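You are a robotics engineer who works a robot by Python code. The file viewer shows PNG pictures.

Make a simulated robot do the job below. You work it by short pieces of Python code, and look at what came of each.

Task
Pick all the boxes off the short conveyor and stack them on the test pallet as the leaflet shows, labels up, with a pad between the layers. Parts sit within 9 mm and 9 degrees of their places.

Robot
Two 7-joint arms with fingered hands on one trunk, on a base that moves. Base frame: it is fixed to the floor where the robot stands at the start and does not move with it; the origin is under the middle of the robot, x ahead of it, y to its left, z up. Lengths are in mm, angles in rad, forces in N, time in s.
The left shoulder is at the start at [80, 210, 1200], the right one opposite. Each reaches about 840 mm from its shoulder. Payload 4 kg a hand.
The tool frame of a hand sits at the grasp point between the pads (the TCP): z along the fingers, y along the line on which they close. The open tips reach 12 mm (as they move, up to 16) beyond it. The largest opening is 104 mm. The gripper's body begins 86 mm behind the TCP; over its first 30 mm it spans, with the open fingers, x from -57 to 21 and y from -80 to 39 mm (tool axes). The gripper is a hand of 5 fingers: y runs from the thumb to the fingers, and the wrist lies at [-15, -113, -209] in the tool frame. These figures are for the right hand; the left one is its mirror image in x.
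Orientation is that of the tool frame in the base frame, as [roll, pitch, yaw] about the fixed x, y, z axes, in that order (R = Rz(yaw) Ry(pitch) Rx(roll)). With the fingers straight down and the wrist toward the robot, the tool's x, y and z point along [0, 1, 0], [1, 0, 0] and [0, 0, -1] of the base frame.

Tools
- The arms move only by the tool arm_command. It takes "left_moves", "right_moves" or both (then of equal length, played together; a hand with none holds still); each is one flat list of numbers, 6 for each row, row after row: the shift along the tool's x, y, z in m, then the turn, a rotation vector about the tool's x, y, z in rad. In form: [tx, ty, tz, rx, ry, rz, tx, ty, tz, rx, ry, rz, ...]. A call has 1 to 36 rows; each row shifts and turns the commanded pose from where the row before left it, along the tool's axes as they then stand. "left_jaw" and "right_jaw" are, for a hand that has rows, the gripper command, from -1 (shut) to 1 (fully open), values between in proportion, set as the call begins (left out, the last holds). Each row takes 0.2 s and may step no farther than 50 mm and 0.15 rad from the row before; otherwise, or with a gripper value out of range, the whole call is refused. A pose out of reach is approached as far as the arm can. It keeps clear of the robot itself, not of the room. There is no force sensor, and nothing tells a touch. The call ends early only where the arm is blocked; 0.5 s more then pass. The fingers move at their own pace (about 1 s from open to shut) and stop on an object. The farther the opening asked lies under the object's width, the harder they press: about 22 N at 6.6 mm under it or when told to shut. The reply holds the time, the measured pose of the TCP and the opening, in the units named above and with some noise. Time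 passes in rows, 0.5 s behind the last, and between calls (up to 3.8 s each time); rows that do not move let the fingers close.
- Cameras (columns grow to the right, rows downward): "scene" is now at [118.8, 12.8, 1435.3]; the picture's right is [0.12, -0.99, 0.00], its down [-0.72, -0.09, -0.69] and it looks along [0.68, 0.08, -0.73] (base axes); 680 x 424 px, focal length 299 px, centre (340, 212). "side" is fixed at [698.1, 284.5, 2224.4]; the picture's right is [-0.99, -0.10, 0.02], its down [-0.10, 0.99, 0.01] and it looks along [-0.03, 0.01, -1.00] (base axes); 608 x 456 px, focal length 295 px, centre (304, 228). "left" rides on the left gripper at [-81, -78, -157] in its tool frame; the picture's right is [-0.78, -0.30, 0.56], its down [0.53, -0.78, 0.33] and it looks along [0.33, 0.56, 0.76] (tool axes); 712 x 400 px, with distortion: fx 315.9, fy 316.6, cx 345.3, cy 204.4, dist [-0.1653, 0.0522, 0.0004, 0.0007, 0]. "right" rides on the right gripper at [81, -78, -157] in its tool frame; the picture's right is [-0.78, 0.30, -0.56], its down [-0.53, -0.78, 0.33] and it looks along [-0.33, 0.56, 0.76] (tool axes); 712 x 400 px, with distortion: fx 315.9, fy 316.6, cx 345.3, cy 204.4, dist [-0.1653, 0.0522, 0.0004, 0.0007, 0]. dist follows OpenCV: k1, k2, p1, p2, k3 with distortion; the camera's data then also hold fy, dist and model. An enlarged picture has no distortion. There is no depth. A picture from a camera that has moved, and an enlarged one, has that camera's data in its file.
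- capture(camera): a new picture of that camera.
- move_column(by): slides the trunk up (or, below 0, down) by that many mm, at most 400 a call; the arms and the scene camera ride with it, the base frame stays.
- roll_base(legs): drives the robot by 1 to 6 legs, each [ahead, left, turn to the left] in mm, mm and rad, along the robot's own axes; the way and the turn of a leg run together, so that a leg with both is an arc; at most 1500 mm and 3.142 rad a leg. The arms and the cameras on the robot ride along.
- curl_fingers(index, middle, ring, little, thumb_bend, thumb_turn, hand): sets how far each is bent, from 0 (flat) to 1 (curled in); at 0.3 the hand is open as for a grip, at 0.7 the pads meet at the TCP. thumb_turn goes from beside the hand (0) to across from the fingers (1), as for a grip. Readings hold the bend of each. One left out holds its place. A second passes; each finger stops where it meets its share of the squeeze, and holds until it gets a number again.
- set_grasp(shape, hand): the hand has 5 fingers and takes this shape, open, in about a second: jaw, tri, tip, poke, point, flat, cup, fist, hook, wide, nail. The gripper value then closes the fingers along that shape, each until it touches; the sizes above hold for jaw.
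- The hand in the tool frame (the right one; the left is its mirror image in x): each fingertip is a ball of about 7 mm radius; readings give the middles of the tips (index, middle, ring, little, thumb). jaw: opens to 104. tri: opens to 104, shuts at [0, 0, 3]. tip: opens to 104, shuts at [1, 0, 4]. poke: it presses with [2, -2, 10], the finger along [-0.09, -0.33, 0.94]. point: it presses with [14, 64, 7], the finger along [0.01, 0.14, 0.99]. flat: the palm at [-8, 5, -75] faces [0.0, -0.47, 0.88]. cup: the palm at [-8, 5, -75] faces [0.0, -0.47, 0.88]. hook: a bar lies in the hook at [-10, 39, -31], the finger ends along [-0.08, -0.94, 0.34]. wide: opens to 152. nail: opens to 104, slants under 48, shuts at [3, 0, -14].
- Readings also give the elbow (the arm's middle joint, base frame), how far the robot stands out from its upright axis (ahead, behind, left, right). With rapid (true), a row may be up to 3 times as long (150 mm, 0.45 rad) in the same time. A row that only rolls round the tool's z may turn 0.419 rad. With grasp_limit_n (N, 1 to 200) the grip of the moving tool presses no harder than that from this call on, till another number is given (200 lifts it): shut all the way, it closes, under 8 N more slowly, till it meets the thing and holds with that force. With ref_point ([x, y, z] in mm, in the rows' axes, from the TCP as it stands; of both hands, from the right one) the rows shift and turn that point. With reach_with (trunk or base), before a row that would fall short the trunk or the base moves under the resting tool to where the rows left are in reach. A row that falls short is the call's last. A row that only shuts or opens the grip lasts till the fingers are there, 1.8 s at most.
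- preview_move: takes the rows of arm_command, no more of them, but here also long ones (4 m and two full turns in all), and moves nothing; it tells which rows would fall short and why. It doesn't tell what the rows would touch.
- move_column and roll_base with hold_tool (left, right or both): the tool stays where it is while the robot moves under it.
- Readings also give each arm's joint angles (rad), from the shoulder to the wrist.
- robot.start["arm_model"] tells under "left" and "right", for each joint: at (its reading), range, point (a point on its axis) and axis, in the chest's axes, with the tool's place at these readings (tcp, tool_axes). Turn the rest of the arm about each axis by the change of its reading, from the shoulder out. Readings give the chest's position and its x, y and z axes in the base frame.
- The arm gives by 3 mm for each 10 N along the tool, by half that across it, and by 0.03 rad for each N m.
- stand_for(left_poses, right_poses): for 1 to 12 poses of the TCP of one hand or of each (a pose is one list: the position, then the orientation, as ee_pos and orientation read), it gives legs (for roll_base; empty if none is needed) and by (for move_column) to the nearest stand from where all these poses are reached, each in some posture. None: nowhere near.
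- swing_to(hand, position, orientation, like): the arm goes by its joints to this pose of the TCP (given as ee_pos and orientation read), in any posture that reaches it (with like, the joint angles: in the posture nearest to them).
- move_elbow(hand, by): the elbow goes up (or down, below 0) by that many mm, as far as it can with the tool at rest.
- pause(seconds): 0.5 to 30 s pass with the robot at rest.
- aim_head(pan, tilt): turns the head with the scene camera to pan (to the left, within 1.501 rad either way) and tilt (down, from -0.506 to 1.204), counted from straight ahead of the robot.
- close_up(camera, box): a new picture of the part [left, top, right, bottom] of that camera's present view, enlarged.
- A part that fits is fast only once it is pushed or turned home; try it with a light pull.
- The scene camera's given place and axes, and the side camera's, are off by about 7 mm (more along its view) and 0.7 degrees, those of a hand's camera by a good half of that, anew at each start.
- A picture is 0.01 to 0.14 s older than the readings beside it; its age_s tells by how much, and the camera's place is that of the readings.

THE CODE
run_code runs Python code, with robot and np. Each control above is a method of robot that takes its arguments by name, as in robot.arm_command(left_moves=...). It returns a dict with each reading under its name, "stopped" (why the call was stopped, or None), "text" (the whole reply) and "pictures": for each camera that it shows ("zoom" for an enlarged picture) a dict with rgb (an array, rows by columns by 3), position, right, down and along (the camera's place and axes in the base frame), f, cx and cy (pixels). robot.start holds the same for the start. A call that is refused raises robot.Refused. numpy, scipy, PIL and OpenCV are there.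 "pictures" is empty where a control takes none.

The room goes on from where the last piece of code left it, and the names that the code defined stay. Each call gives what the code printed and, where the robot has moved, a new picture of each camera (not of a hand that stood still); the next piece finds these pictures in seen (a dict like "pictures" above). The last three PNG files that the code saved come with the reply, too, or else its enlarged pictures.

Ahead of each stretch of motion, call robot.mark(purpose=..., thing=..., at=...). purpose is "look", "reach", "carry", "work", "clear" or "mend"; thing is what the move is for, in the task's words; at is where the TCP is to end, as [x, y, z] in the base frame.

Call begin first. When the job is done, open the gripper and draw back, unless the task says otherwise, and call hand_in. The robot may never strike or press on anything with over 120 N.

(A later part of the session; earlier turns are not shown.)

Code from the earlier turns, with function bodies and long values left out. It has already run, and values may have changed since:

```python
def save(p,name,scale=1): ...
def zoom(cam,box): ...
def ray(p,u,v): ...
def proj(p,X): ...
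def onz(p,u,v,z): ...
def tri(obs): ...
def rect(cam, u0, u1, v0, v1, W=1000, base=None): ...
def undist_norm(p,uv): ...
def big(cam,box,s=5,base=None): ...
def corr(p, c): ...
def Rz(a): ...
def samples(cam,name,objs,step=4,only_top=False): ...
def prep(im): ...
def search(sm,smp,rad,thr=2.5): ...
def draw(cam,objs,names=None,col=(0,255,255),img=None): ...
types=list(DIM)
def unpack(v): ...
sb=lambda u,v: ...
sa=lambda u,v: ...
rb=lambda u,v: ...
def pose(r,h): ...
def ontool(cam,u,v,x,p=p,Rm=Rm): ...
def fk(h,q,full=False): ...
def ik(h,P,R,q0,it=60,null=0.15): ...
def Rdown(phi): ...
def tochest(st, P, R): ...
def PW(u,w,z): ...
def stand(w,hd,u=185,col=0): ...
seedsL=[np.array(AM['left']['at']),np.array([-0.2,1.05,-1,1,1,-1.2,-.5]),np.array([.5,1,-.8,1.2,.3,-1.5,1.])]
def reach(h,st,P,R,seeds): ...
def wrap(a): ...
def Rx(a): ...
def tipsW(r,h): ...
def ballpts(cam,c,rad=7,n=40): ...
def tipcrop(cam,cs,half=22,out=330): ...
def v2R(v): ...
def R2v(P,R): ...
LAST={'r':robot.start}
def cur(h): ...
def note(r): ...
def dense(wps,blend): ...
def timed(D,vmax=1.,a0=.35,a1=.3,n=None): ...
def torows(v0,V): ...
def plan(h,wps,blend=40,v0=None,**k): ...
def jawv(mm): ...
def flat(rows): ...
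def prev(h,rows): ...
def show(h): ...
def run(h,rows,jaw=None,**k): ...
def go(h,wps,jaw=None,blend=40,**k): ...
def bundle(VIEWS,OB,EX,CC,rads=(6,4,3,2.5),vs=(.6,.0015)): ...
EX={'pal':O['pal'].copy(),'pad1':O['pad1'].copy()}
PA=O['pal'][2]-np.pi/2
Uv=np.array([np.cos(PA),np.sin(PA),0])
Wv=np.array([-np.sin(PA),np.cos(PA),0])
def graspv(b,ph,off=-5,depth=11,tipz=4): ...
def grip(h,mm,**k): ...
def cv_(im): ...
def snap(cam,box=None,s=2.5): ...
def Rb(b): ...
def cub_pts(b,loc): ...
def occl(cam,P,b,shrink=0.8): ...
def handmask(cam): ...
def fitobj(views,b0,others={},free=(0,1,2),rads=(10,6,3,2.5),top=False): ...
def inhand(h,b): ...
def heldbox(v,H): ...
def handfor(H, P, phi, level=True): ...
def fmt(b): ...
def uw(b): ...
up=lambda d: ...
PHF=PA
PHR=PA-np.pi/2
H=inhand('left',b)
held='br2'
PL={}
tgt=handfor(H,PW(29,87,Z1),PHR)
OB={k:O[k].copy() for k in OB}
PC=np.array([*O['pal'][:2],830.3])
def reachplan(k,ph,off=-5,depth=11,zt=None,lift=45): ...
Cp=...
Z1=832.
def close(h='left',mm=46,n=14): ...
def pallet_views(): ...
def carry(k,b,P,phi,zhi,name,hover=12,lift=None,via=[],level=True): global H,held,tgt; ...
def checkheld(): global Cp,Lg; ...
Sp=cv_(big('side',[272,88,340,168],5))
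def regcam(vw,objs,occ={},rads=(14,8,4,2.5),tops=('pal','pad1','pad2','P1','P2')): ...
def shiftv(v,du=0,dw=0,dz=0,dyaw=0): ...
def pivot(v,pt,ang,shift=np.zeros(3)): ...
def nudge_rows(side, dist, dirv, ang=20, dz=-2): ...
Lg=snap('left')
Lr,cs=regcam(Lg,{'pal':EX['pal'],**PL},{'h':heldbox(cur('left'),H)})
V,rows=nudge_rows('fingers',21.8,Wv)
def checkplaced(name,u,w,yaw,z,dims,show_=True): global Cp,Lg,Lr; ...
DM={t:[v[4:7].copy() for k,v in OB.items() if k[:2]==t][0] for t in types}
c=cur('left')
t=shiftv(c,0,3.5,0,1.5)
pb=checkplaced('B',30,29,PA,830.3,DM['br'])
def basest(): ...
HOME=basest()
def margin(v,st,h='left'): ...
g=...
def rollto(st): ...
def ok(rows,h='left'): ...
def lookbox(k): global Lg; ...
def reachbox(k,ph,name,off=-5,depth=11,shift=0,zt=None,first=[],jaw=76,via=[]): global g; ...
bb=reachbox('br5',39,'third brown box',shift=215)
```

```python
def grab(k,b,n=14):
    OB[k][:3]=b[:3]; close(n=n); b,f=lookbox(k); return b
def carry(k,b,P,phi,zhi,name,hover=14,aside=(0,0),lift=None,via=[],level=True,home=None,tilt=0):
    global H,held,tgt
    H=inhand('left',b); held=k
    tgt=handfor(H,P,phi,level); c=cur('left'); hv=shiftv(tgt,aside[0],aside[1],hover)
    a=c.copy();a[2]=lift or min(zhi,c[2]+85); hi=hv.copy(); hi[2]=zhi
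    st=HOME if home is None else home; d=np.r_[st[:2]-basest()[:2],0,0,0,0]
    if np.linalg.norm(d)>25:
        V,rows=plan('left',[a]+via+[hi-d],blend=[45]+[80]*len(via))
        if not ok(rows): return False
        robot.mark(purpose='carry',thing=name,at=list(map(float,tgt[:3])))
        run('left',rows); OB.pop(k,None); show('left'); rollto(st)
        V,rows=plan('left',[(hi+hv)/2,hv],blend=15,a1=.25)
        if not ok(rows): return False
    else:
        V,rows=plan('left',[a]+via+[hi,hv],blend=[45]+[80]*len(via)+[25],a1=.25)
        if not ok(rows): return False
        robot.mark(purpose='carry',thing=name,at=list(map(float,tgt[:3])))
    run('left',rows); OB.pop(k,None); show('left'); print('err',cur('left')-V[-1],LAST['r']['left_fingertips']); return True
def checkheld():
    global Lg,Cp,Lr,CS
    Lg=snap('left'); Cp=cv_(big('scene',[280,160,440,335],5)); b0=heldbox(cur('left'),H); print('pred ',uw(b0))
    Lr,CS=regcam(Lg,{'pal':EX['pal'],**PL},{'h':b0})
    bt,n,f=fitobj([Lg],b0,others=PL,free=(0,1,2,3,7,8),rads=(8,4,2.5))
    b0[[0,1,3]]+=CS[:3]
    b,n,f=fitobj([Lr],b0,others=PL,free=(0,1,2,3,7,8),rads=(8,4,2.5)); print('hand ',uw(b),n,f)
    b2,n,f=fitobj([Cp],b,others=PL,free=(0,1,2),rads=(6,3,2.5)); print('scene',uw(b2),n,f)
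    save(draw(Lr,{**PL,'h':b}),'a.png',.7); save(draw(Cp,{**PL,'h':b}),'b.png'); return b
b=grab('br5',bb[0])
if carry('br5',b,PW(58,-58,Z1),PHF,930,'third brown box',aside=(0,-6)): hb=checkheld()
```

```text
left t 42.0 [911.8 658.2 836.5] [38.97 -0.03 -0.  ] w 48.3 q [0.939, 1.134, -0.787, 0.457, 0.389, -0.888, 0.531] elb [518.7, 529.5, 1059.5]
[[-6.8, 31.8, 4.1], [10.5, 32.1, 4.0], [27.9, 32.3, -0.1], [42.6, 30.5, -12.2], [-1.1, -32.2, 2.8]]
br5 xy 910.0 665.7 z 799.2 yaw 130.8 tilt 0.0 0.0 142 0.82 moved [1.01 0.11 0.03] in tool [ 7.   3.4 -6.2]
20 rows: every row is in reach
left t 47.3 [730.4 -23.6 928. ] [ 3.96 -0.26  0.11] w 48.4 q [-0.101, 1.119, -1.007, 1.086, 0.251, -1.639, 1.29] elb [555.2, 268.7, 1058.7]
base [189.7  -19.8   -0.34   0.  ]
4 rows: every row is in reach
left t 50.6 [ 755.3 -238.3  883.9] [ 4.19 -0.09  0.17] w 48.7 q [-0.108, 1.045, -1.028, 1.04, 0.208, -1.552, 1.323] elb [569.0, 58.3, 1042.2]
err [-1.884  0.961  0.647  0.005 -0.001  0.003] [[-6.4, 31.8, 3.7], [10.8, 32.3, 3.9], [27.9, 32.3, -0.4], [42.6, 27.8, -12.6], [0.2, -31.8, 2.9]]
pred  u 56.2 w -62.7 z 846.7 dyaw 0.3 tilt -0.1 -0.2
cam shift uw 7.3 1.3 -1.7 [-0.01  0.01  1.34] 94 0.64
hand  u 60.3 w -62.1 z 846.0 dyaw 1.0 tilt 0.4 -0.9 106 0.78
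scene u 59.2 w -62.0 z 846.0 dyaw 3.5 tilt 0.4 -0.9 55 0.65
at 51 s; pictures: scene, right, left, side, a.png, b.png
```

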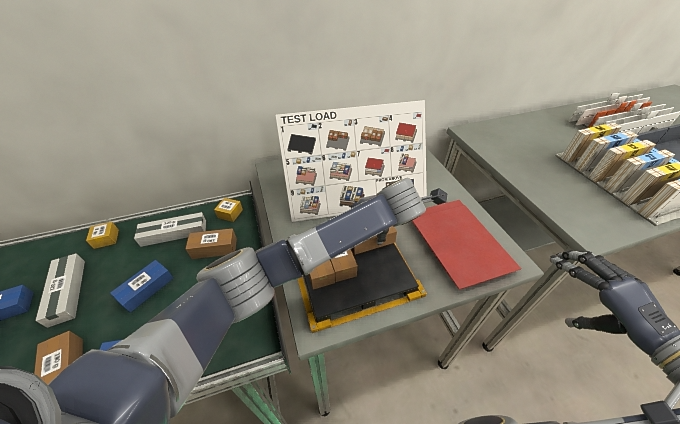

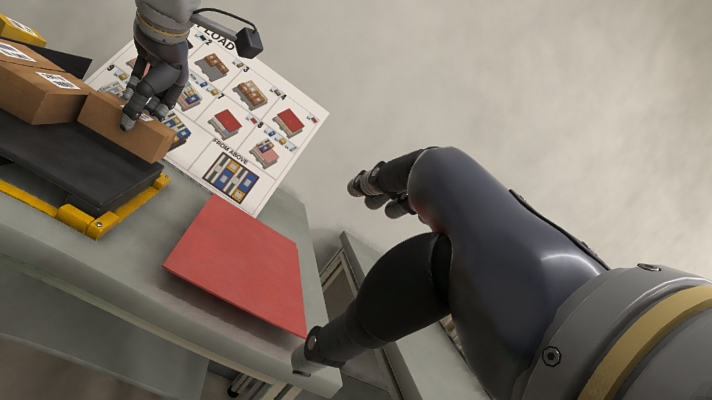

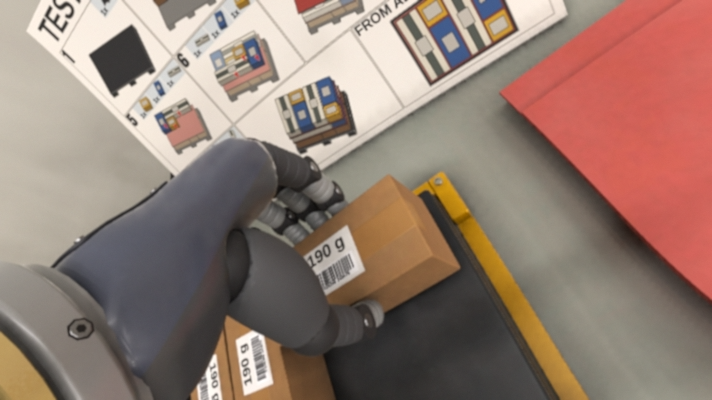

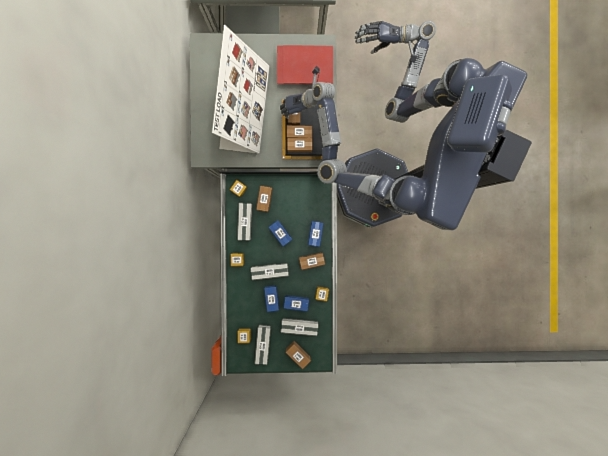

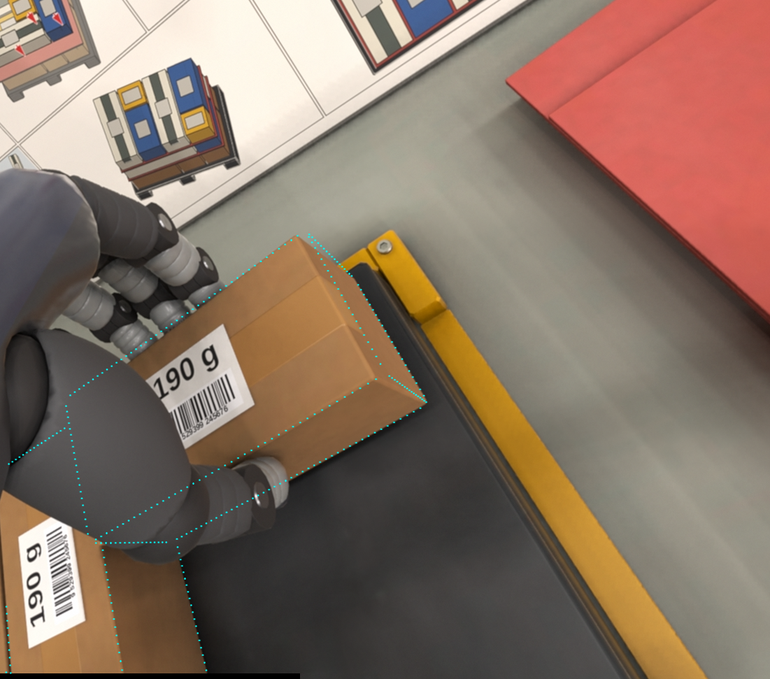

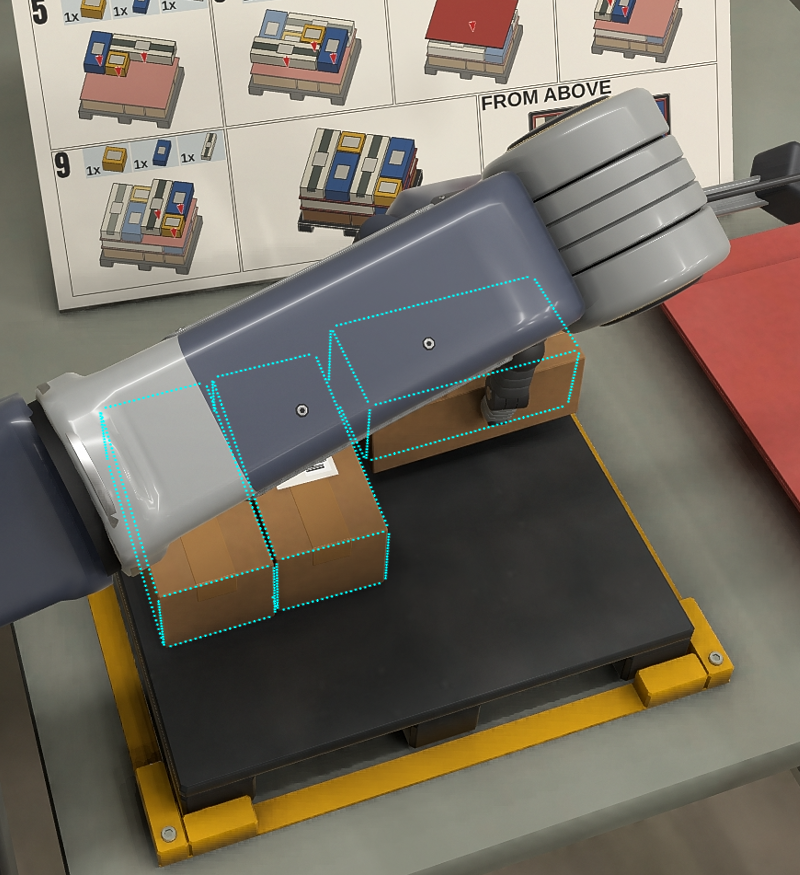

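```python
def refs(): return {k:v for k,v in {**EX,**PL}.items()}
def checkheld(right=True):
    global Lg,Cp,Lr,CS,Rr
    Lg=snap('left',[200,20,712,400],2); b0=heldbox(cur('left'),H); print('pred ',uw(b0))
    Lr,CS=regcam(Lg,refs(),{'h':b0},rads=(9,5,3,2.5))
    b0[[0,1,3]]+=CS[:3]
    b,n,f=fitobj([Lr],b0,others=PL,free=(0,1,2,3,7,8),rads=(8,4,2.5)); print('hand ',uw(b),n,f)
    save(draw(Lr,{**refs(),'h':b}),'a.png',.7)
    if right:
        Rr,_=regcam(cv_(big('right',[0,0,300,330],3)),refs(),{'h':b},rads=(8,4,2.5))
        b2,n,f=fitobj([Rr],b,others=PL,free=(0,1,2),rads=(8,4,2.5)); print('right',uw(b2),n,f)
        save(draw(Rr,{**refs(),'h':b}),'b.png',.8)
    return b
hb=checkheld()
```

```text
pred  u 56.2 w -62.7 z 846.7 dyaw 0.3 tilt -0.1 -0.2
cam shift uw -2.5 0.7 -0.6 [ 0.04 -0.36  0.05] 294 0.7
hand  u 53.4 w -64.5 z 845.5 dyaw -0.1 tilt -0.3 2.9 150 0.87
cam shift uw 0.3 0.5 0.8 [-0.21  0.18 -0.02] 585 0.89
right u 54.5 w -64.5 z 845.5 dyaw -0.3 tilt -0.3 2.9 195 0.85
at 51 s; pictures: a.png, b.png
```

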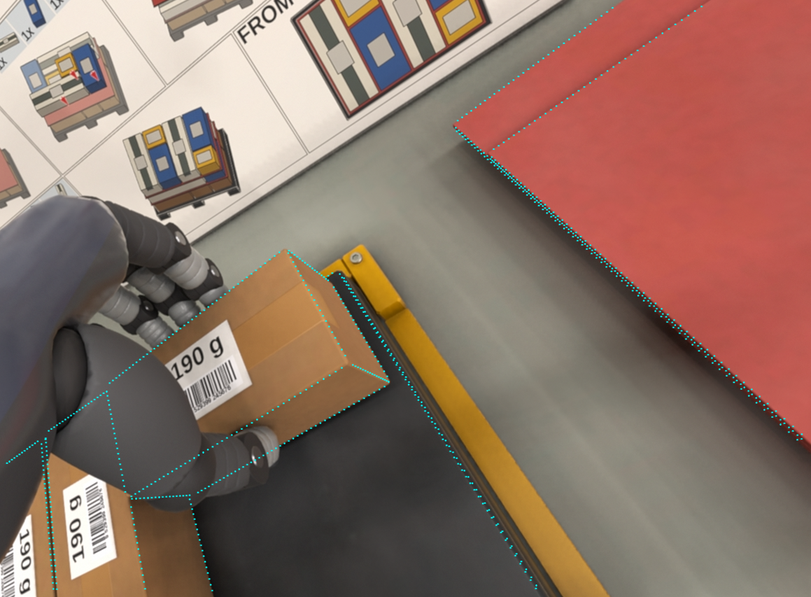

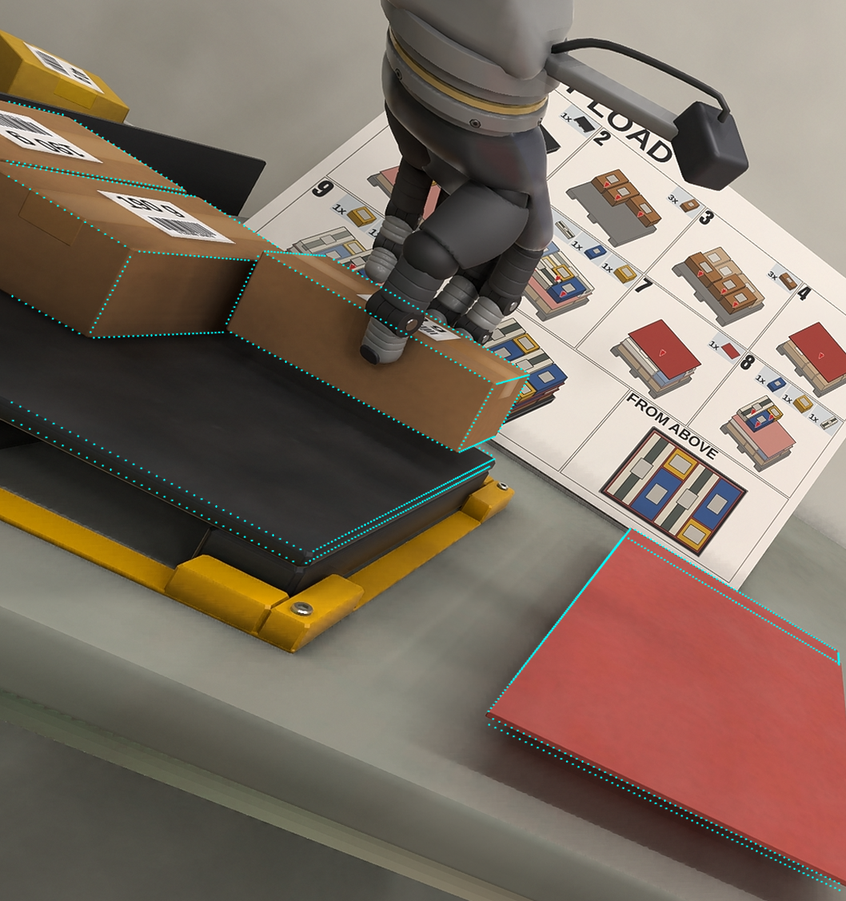

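```python
def eff(b):
    p=np.array([b[0],b[1],b[3]])+Rb(b)@[0,0,b[6]-11]; d=p-PC; return d@Uv,d@Wv,p[2]-(b[6]-11),np.degrees((b[2]-PA+np.pi/4)%(np.pi/2)-np.pi/4)
def setdown(hb,u,w,z,name,opening=74,slack=0.3,mid=6):
    eu,ew,ez,ey=eff(hb); c=cur('left'); dy=-ey if abs(ey)>.7 else 0
    t=shiftv(c,u-eu,w-ew,z+slack-ez,dy); print('move',round(u-eu,1),round(w-ew,1),round(z+slack-ez,1),round(dy,1))
    run('left',torows(c,[c+(t-c)*[.7,.7,.4,.7,0,0],t+up(3),t])); show('left'); print('err',cur('left')-t)
    robot.mark(purpose='clear',thing=name,at=list(map(float,t[:3]+[0,0,45])))
    grip('left',opening)
def slot(u,w,along_u,z,t): return np.r_[PW(u,w,0)[:2],PA+(0 if along_u else np.pi/2),z,DM[t]]
def survey(keys=None,right=True,side=True):
    global Cp,Sp,Rr
    vs=[]
    Cp,_=regcam(cv_(big('scene',[270,160,530,335],4)),EX,PL,rads=(6,3,2.5)); vs.append(Cp)
    if side: Sp=cv_(big('side',[272,88,340,168],5)); vs.append(Sp)
    for k in keys or PL:
        a,n,f=fitobj(vs,PL[k],others={j:PL[j] for j in PL if j!=k},rads=(6,4,2.5),top=k[0]=='P'); print(k,uw(a[:7]),n,f); PL[k]=a[:7]
    save(draw(Cp,PL),'b.png'); 
    if side: save(draw(Sp,PL),'c.png',2)
ZP=830.3
hb[0:2]+=0.5*Uv[:2]
setdown(hb,58.5,-58,ZP,'third brown box'); PL['C']=slot(58.5,-58,False,ZP,'br')
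bb=reachbox('br3',-4,'fourth brown box',off=-11,zt=925)
survey()
```

```text
move 4.8 4.9 -14.8 0
left t 51.5 [ 759.8 -231.8  870.3] [ 4.08 -0.15  0.34] w 48.7 q [-0.093, 1.018, -1.033, 1.033, 0.192, -1.518, 1.321] elb [566.6, 62.9, 1038.6]
err [ 0.221  1.191  1.234 -0.002 -0.001  0.003]
left t 52.7 [ 759.6 -232.2  870. ] [ 4.14 -0.15 -0.06] w 73.1 q [-0.089, 1.016, -1.031, 1.035, 0.194, -1.515, 1.323] elb [566.6, 61.8, 1034.4]
[[-5.7, 43.4, 3.2], [11.1, 43.4, 4.4], [28.7, 45.0, -0.2], [42.8, 46.1, -14.0], [-0.1, -44.8, 2.8]] [0.42, 0.42, 0.41, 0.42, 0.42, 0.99]
15 rows: every row is in reach
left t 56.8 [858.8 163.4 834.3] [-4.17  0.15 -0.06] w 76.2 q [1.051, 0.749, -1.051, 1.368, 0.473, -1.131, 0.284] elb [469.7, 294.4, 972.2]
err [ 2.313 -1.024 -1.352 -0.001  0.003 -0.001]
br3 xy 858.7 174.3 z 799.2 yaw 85.8 tilt 0.0 0.0 146 0.92 moved [ 1.39 -1.09 -0.  ] in tool [10.9 -0.9 -8.4]
cam shift uw -0.1 0.7 -1.1 [-0.07 -0.04 -0.01] 620 0.82
A u 29.4 w 86.8 z 830.3 dyaw 0.1 379 0.98
B u 30.8 w 30.7 z 830.3 dyaw -1.1 289 0.93
C u 58.1 w -57.4 z 830.3 dyaw -0.5 295 0.96
at 57 s; pictures: scene, left, side, a.png, b.png, c.png
```

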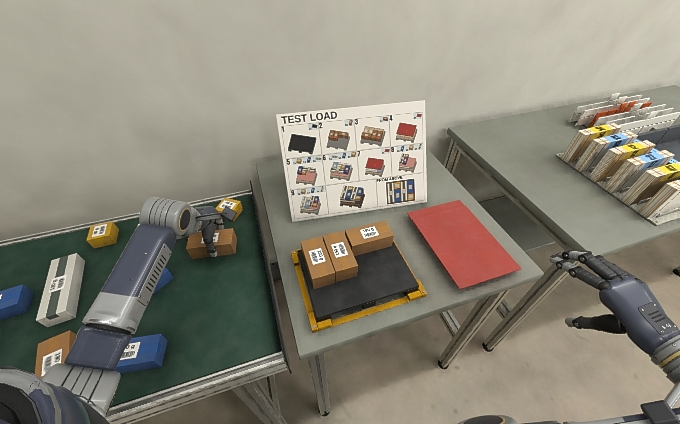

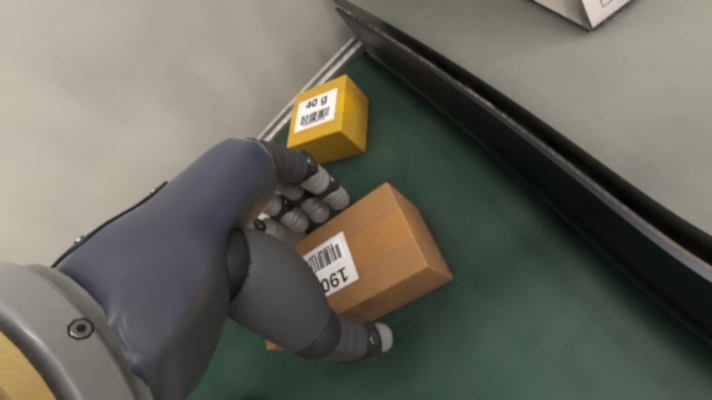

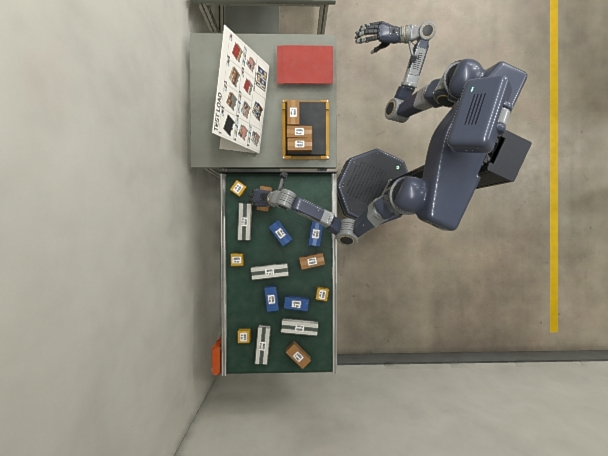

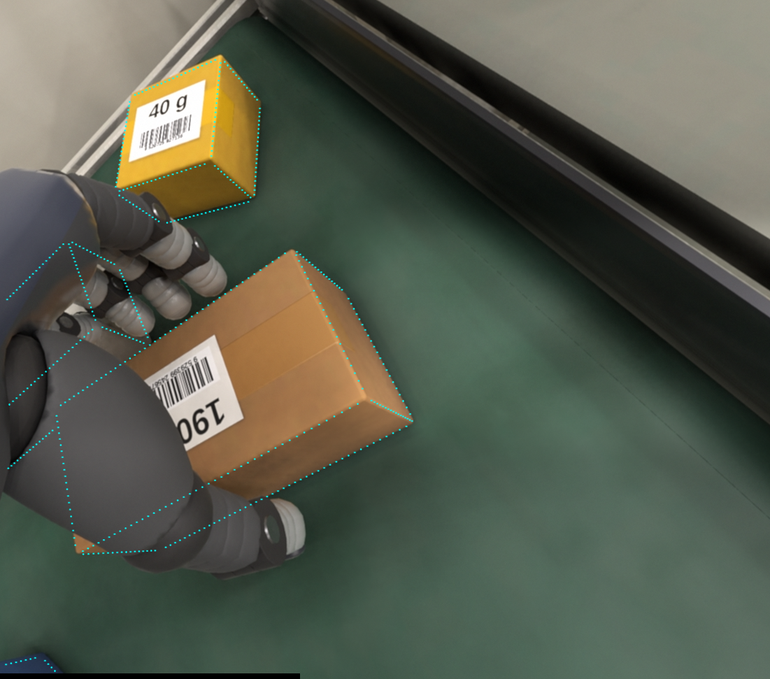

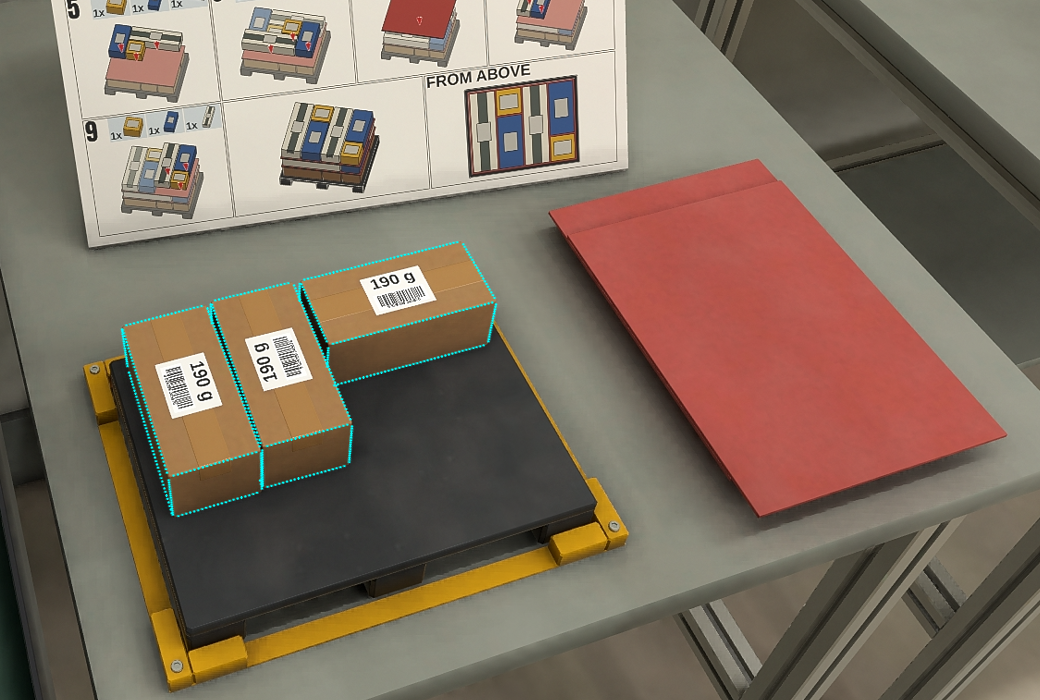

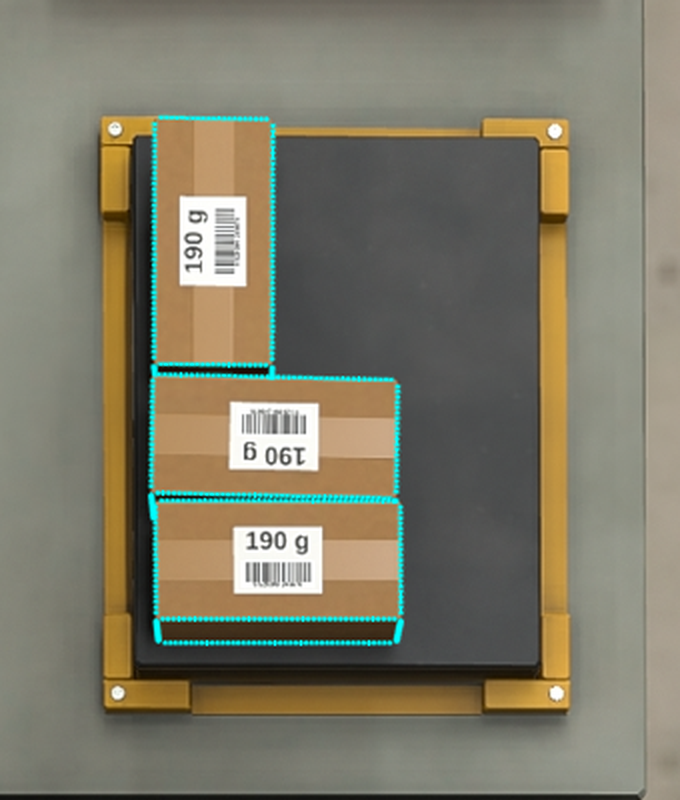

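```python
b=grab('br3',bb[0],n=20)
if carry('br3',b,PW(-29,-29,Z1),PHR,938,'fourth brown box',aside=(-7,-6),hover=16,lift=935): hb=checkheld()
```

```text
left t 58.1 [859.  163.6 834.4] [-4.17  0.09 -0.  ] w 46.3 q [1.051, 0.749, -1.051, 1.368, 0.473, -1.131, 0.284] elb [469.7, 294.4, 972.2]
[[-5.8, 30.9, 3.8], [11.2, 31.1, 4.1], [28.1, 30.9, 0.0], [41.1, 31.0, -11.8], [-1.5, -33.3, 3.1]]
br3 xy 860.1 174.3 z 799.2 yaw 87.3 tilt 0.0 0.0 144 0.81 moved [ 1.4  -0.03  0.03] in tool [10.7  0.3 -8.3]
17 rows: every row is in reach
left t 62.4 [ 653.4 -214.2  883.9] [-85.53   0.09  -0.11] w 48.2 q [0.363, 0.913, -1.168, 1.452, 1.035, -1.19, -0.309] elb [568.1, 176.8, 1011.0]
err [ 0.483 -1.014  0.747  0.003 -0.    -0.002] [[-6.2, 30.1, 4.0], [11.2, 31.1, 4.1], [28.1, 30.9, 0.0], [42.0, 37.4, -11.8], [-0.4, -33.8, 3.0]]
pred  u -35.7 w -36.0 z 848.7 dyaw 0.2 tilt 0.0 0.1
cam shift uw 0.3 2.7 1.2 [-0.06  0.01  0.08] 511 0.83
hand  u -37.0 w -33.4 z 847.6 dyaw -0.8 tilt 0.7 3.7 148 0.93
cam shift uw 0.8 -0.0 1.8 [-0.34  0.28  0.06] 629 0.87
right u -35.9 w -34.0 z 847.6 dyaw -0.9 tilt 0.7 3.7 182 0.69
at 62 s; pictures: scene, left, side, a.png, b.png
```

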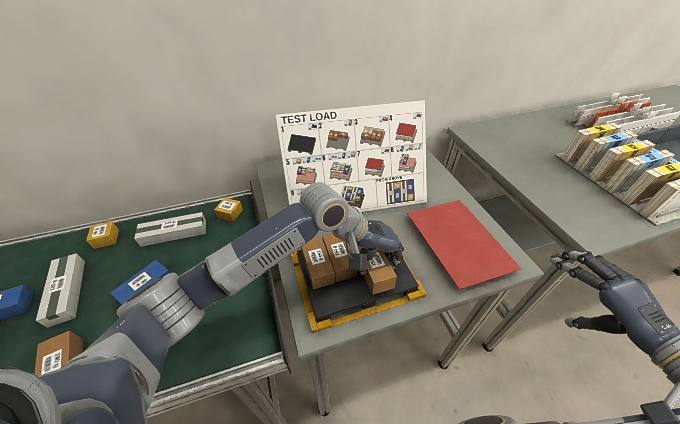

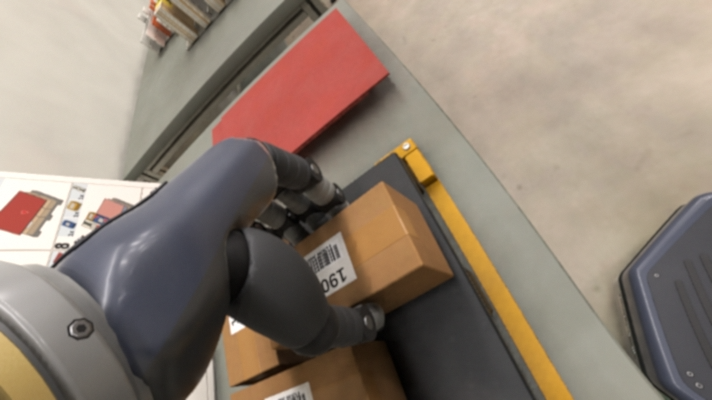

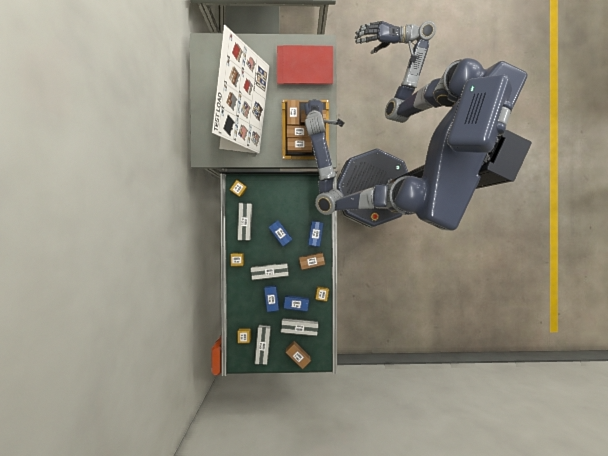

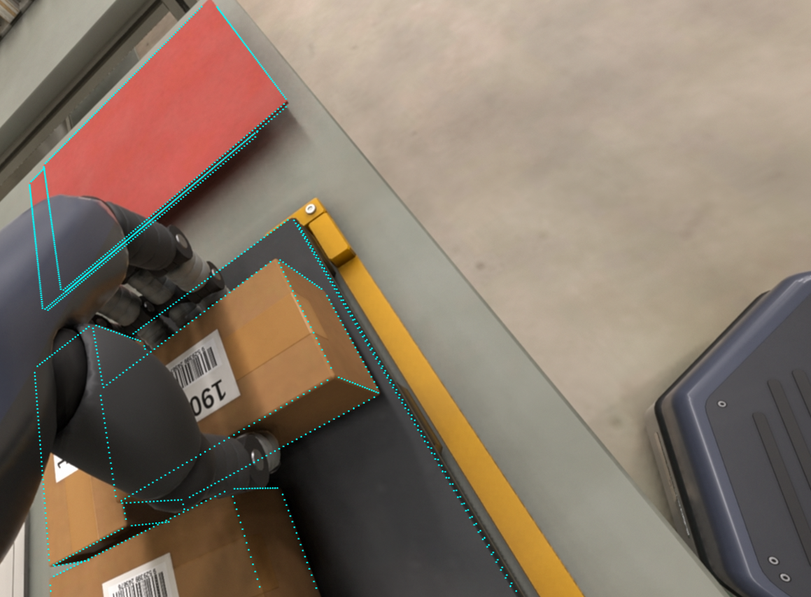

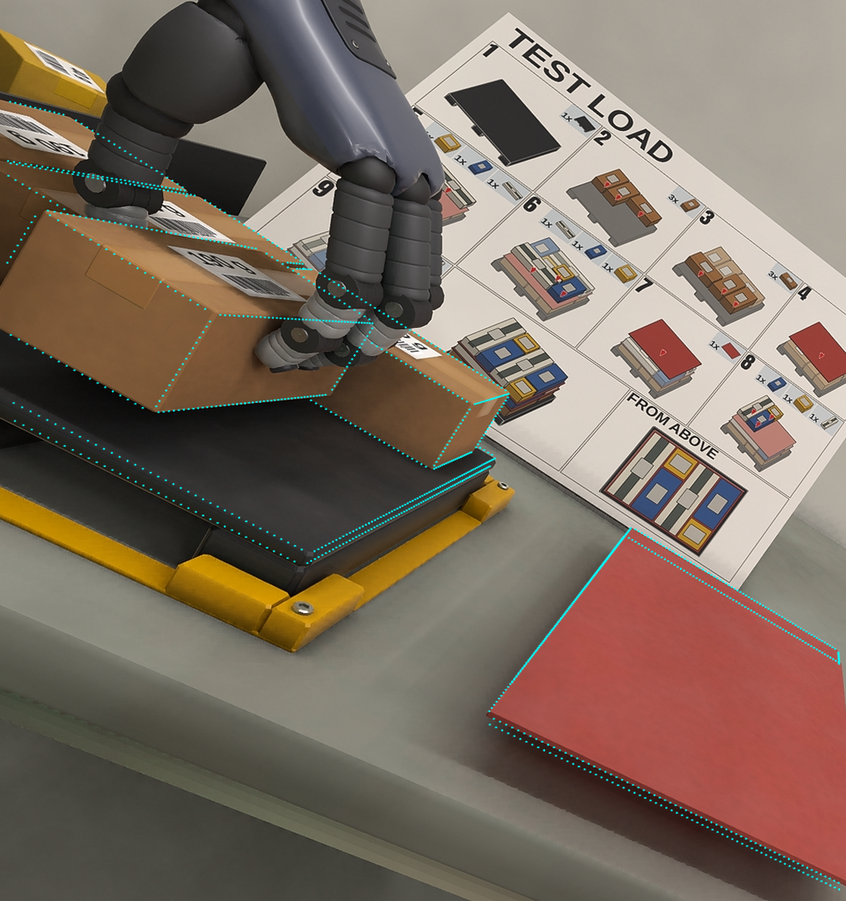

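```python
hb[0:2]+=0.5*Uv[:2]-.3*Wv[:2]
setdown(hb,-29.5,-29.3,ZP,'fourth brown box',opening=70); PL['E']=slot(-29.5,-29.3,True,ZP,'br')
c=cur('left')
for ph,tl_ in((-72,0),(108,-10)):
    b=OB['br4']; p_=min([wrap(b[2]+np.pi/2),wrap(b[2]-np.pi/2)],key=lambda a:abs(wrap(a-np.radians(ph))))
    g=graspv(b,p_,-3,11); g[4]=np.radians(tl_)
    V,rows=plan('left',[c+up(50),g+up(75),g]); print(ph,len(rows),prev('left',rows), margin(g,HOME),margin(g+up(70),HOME))
```

```text
move 4.9 4.9 -16.9 0.8
left t 63.2 [ 657.4 -207.7  867.9] [-85.02  -0.03  -0.11] w 48.3 q [0.386, 0.876, -1.182, 1.435, 1.019, -1.161, -0.344] elb [559.5, 181.3, 1003.1]
err [-0.377  1.133  0.879 -0.005 -0.002  0.   ]
left t 64.4 [ 655.7 -207.5  865.9] [-85.02   0.09  -0.23] w 70.5 q [0.386, 0.874, -1.182, 1.435, 1.019, -1.162, -0.344] elb [559.6, 181.5, 1002.7]
[[-5.8, 42.1, 4.1], [11.0, 42.2, 3.9], [26.9, 42.2, 0.8], [42.2, 43.9, -13.6], [0.6, -43.1, 2.3]] [0.43, 0.43, 0.43, 0.44, 0.43, 0.99]
-72 19 every row is in reach
left fingertips at the last pose, as now bent (base frame): [[612.0, 402.0, 832.0], [628.0, 407.0, 832.0], [643.0, 412.0, 835.0], [658.0, 415.0, 849.0], [591.0, 485.0, 833.0]] 0.10474431843460219 0.028198786435877032
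108 29 every row is in reach
left fingertips at the last pose, as now bent (base frame): [[603.0, 488.0, 840.0], [587.0, 483.0, 839.0], [572.0, 477.0, 842.0], [558.0, 472.0, 856.0], [623.0, 406.0, 826.0]] 0.3076263900912084 0.22420631996260365
at 64 s; pictures: scene, left, side
```

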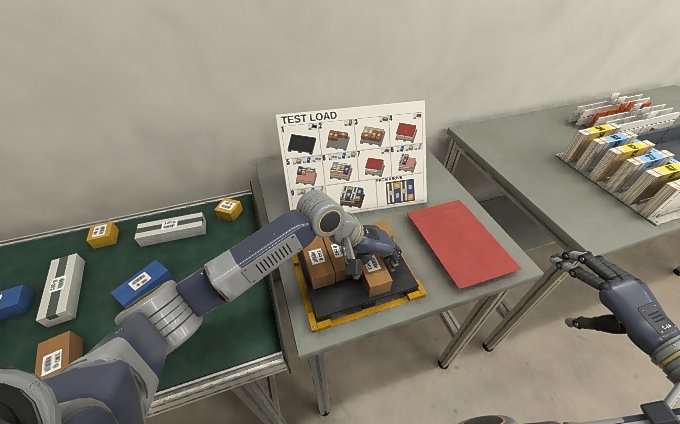

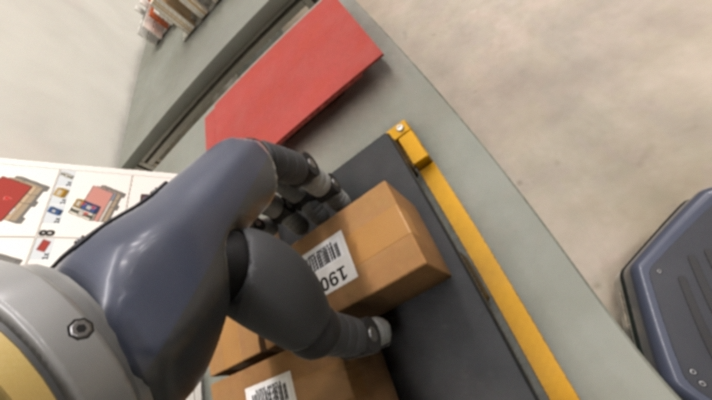

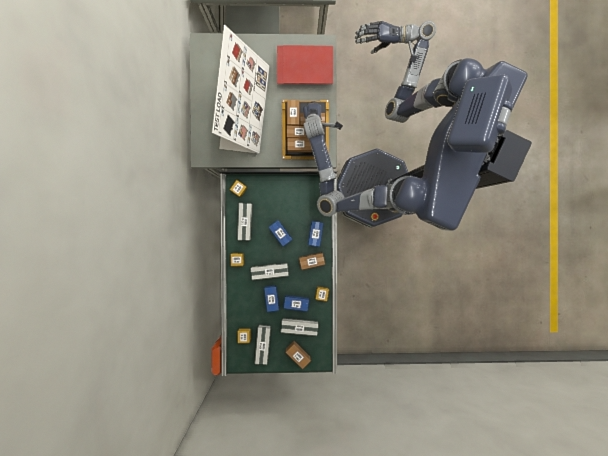

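```python
bb=reachbox('br4',-72,'fifth brown box',off=-3,zt=915)
survey(['E','B','C'])
```

```text
20 rows: every row is in reach
left t 69.6 [605.  444.  834.6] [-72.01  -0.21   0.17] w 77.4 q [1.838, 0.935, -1.049, 1.051, 1.403, -1.808, -1.81] elb [335.5, 386.1, 1014.0]
err [ 0.786 -0.836 -1.052  0.001 -0.004  0.003]
br4 xy 606.9 443.9 z 799.2 yaw -161.9 tilt 0.0 0.0 146 0.81 moved [-0.22 -1.86  0.  ] in tool [ 1.8  0.7 -8. ]
cam shift uw -0.0 0.5 -0.6 [-0.05 -0.02 -0.01] 620 0.82
E u -29.7 w -27.8 z 830.3 dyaw -0.1 364 0.98
B u 30.9 w 30.7 z 830.3 dyaw -1.1 289 0.93
C u 58.2 w -57.4 z 830.3 dyaw -0.4 272 0.97
at 70 s; pictures: scene, left, side, a.png, b.png, c.png
```

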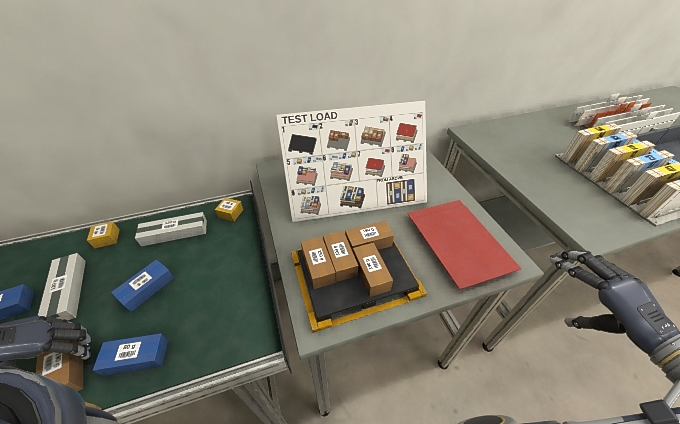

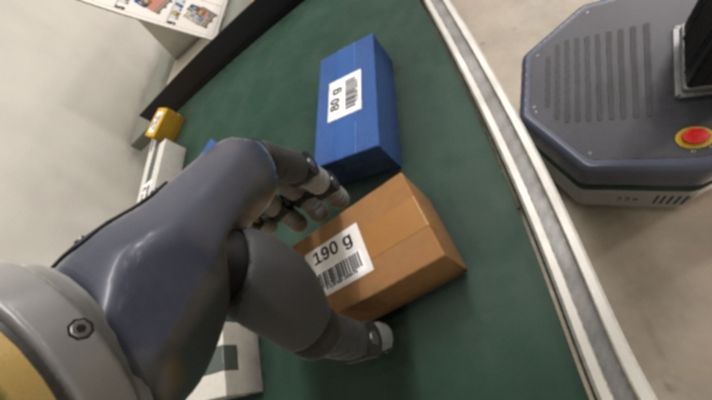

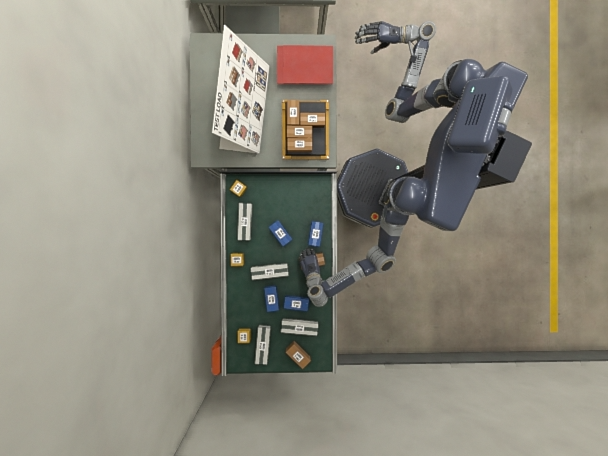

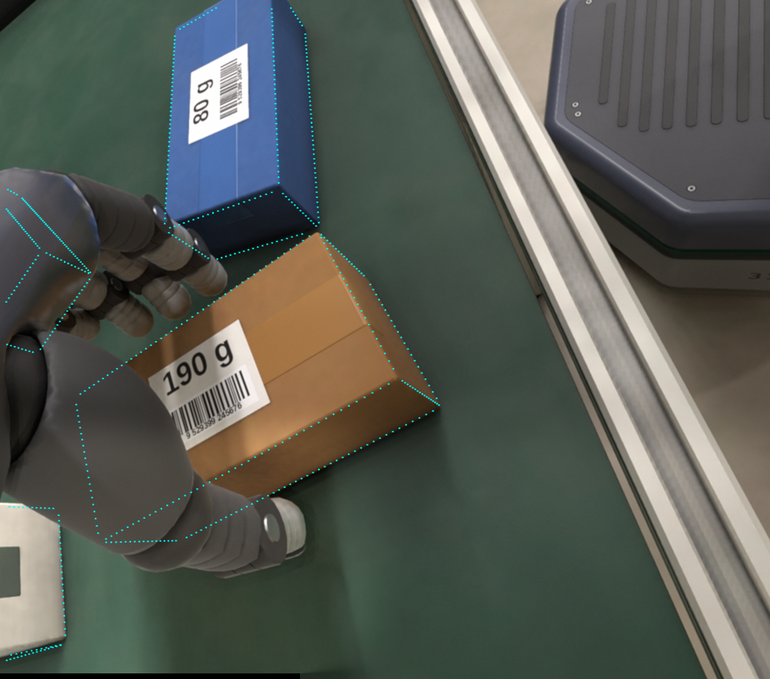

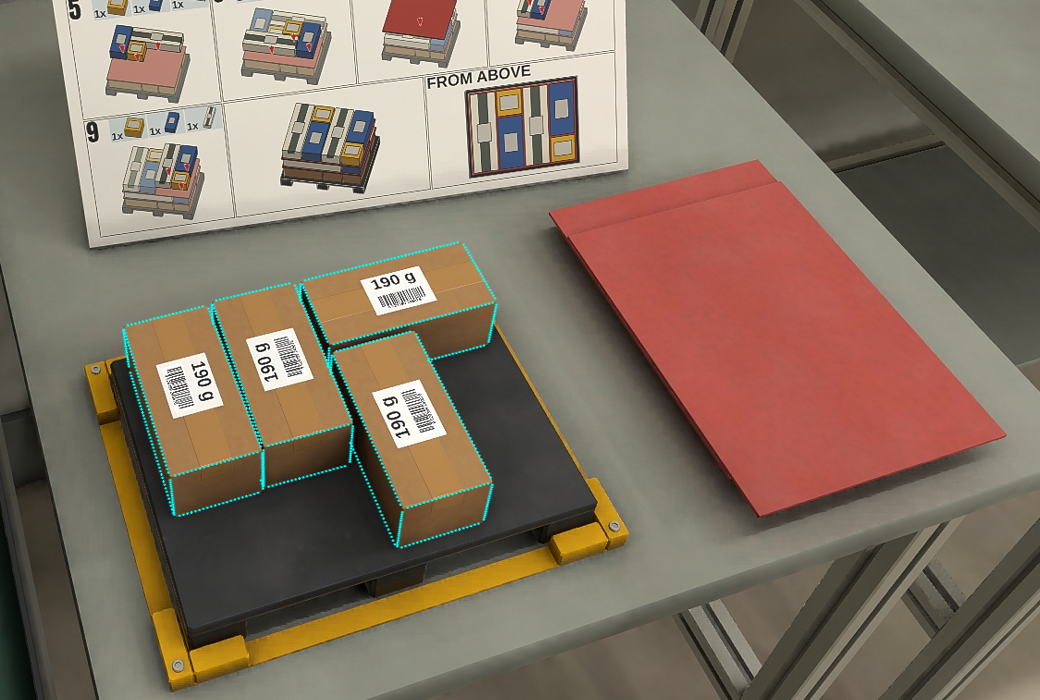

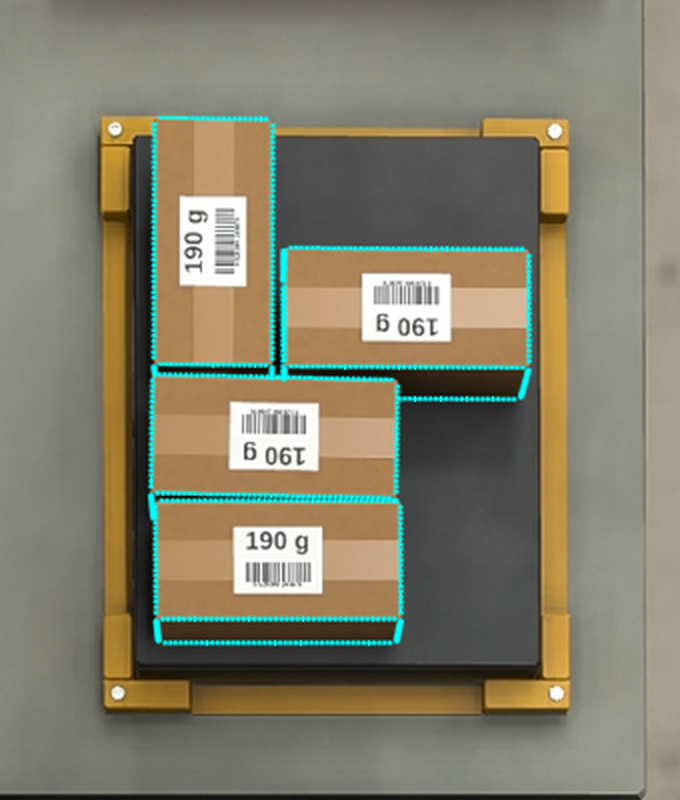

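```python
b=grab('br4',bb[0],n=16)
if carry('br4',b,PW(-29.5,-106.5,Z1),PHR,935,'fifth brown box',aside=(-5,-4),hover=16,lift=905,via=[np.r_[PW(-30,230,935),PHR,0,0]]): hb=checkheld()
```

```text
left t 71.1 [606.2 443.4 834.8] [-72.18  -0.21   0.17] w 46.9 q [1.836, 0.935, -1.049, 1.051, 1.405, -1.808, -1.81] elb [335.5, 386.1, 1014.0]
[[-6.4, 30.1, 3.5], [10.0, 29.8, 4.4], [26.9, 30.1, 0.0], [42.7, 28.5, -12.3], [-0.3, -33.7, 2.9]]
br4 xy 607.0 443.1 z 799.2 yaw -160.7 tilt 0.0 0.0 148 0.82 moved [ 0.17 -0.81  0.02] in tool [ 0.7  0.6 -7.8]
22 rows: every row is in reach
left t 76.7 [ 672.3 -286.7  883.6] [-85.3   -0.15   0.23] w 47.8 q [0.11, 1.03, -1.115, 1.157, 1.075, -1.086, -0.316] elb [581.5, 111.3, 1041.6]
err [0.31  0.44  0.047 0.007 0.001 0.001] [[-6.4, 30.1, 3.5], [10.0, 29.8, 4.4], [27.3, 29.7, -0.3], [43.1, 27.3, -12.2], [-0.3, -33.7, 2.9]]
pred  u -34.1 w -110.1 z 848.0 dyaw 0.4 tilt -0.1 0.1
cam shift uw 0.9 3.7 0.0 [-0.12  0.16 -0.05] 434 0.74
hand  u -32.5 w -106.5 z 846.0 dyaw 0.4 tilt -0.3 -1.3 152 0.95
cam shift uw 0.4 0.2 1.0 [-0.1   0.19  0.15] 720 0.83
right u -32.1 w -107.0 z 846.0 dyaw 0.6 tilt -0.3 -1.3 200 0.79
at 77 s; pictures: scene, left, side, a.png, b.png
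```

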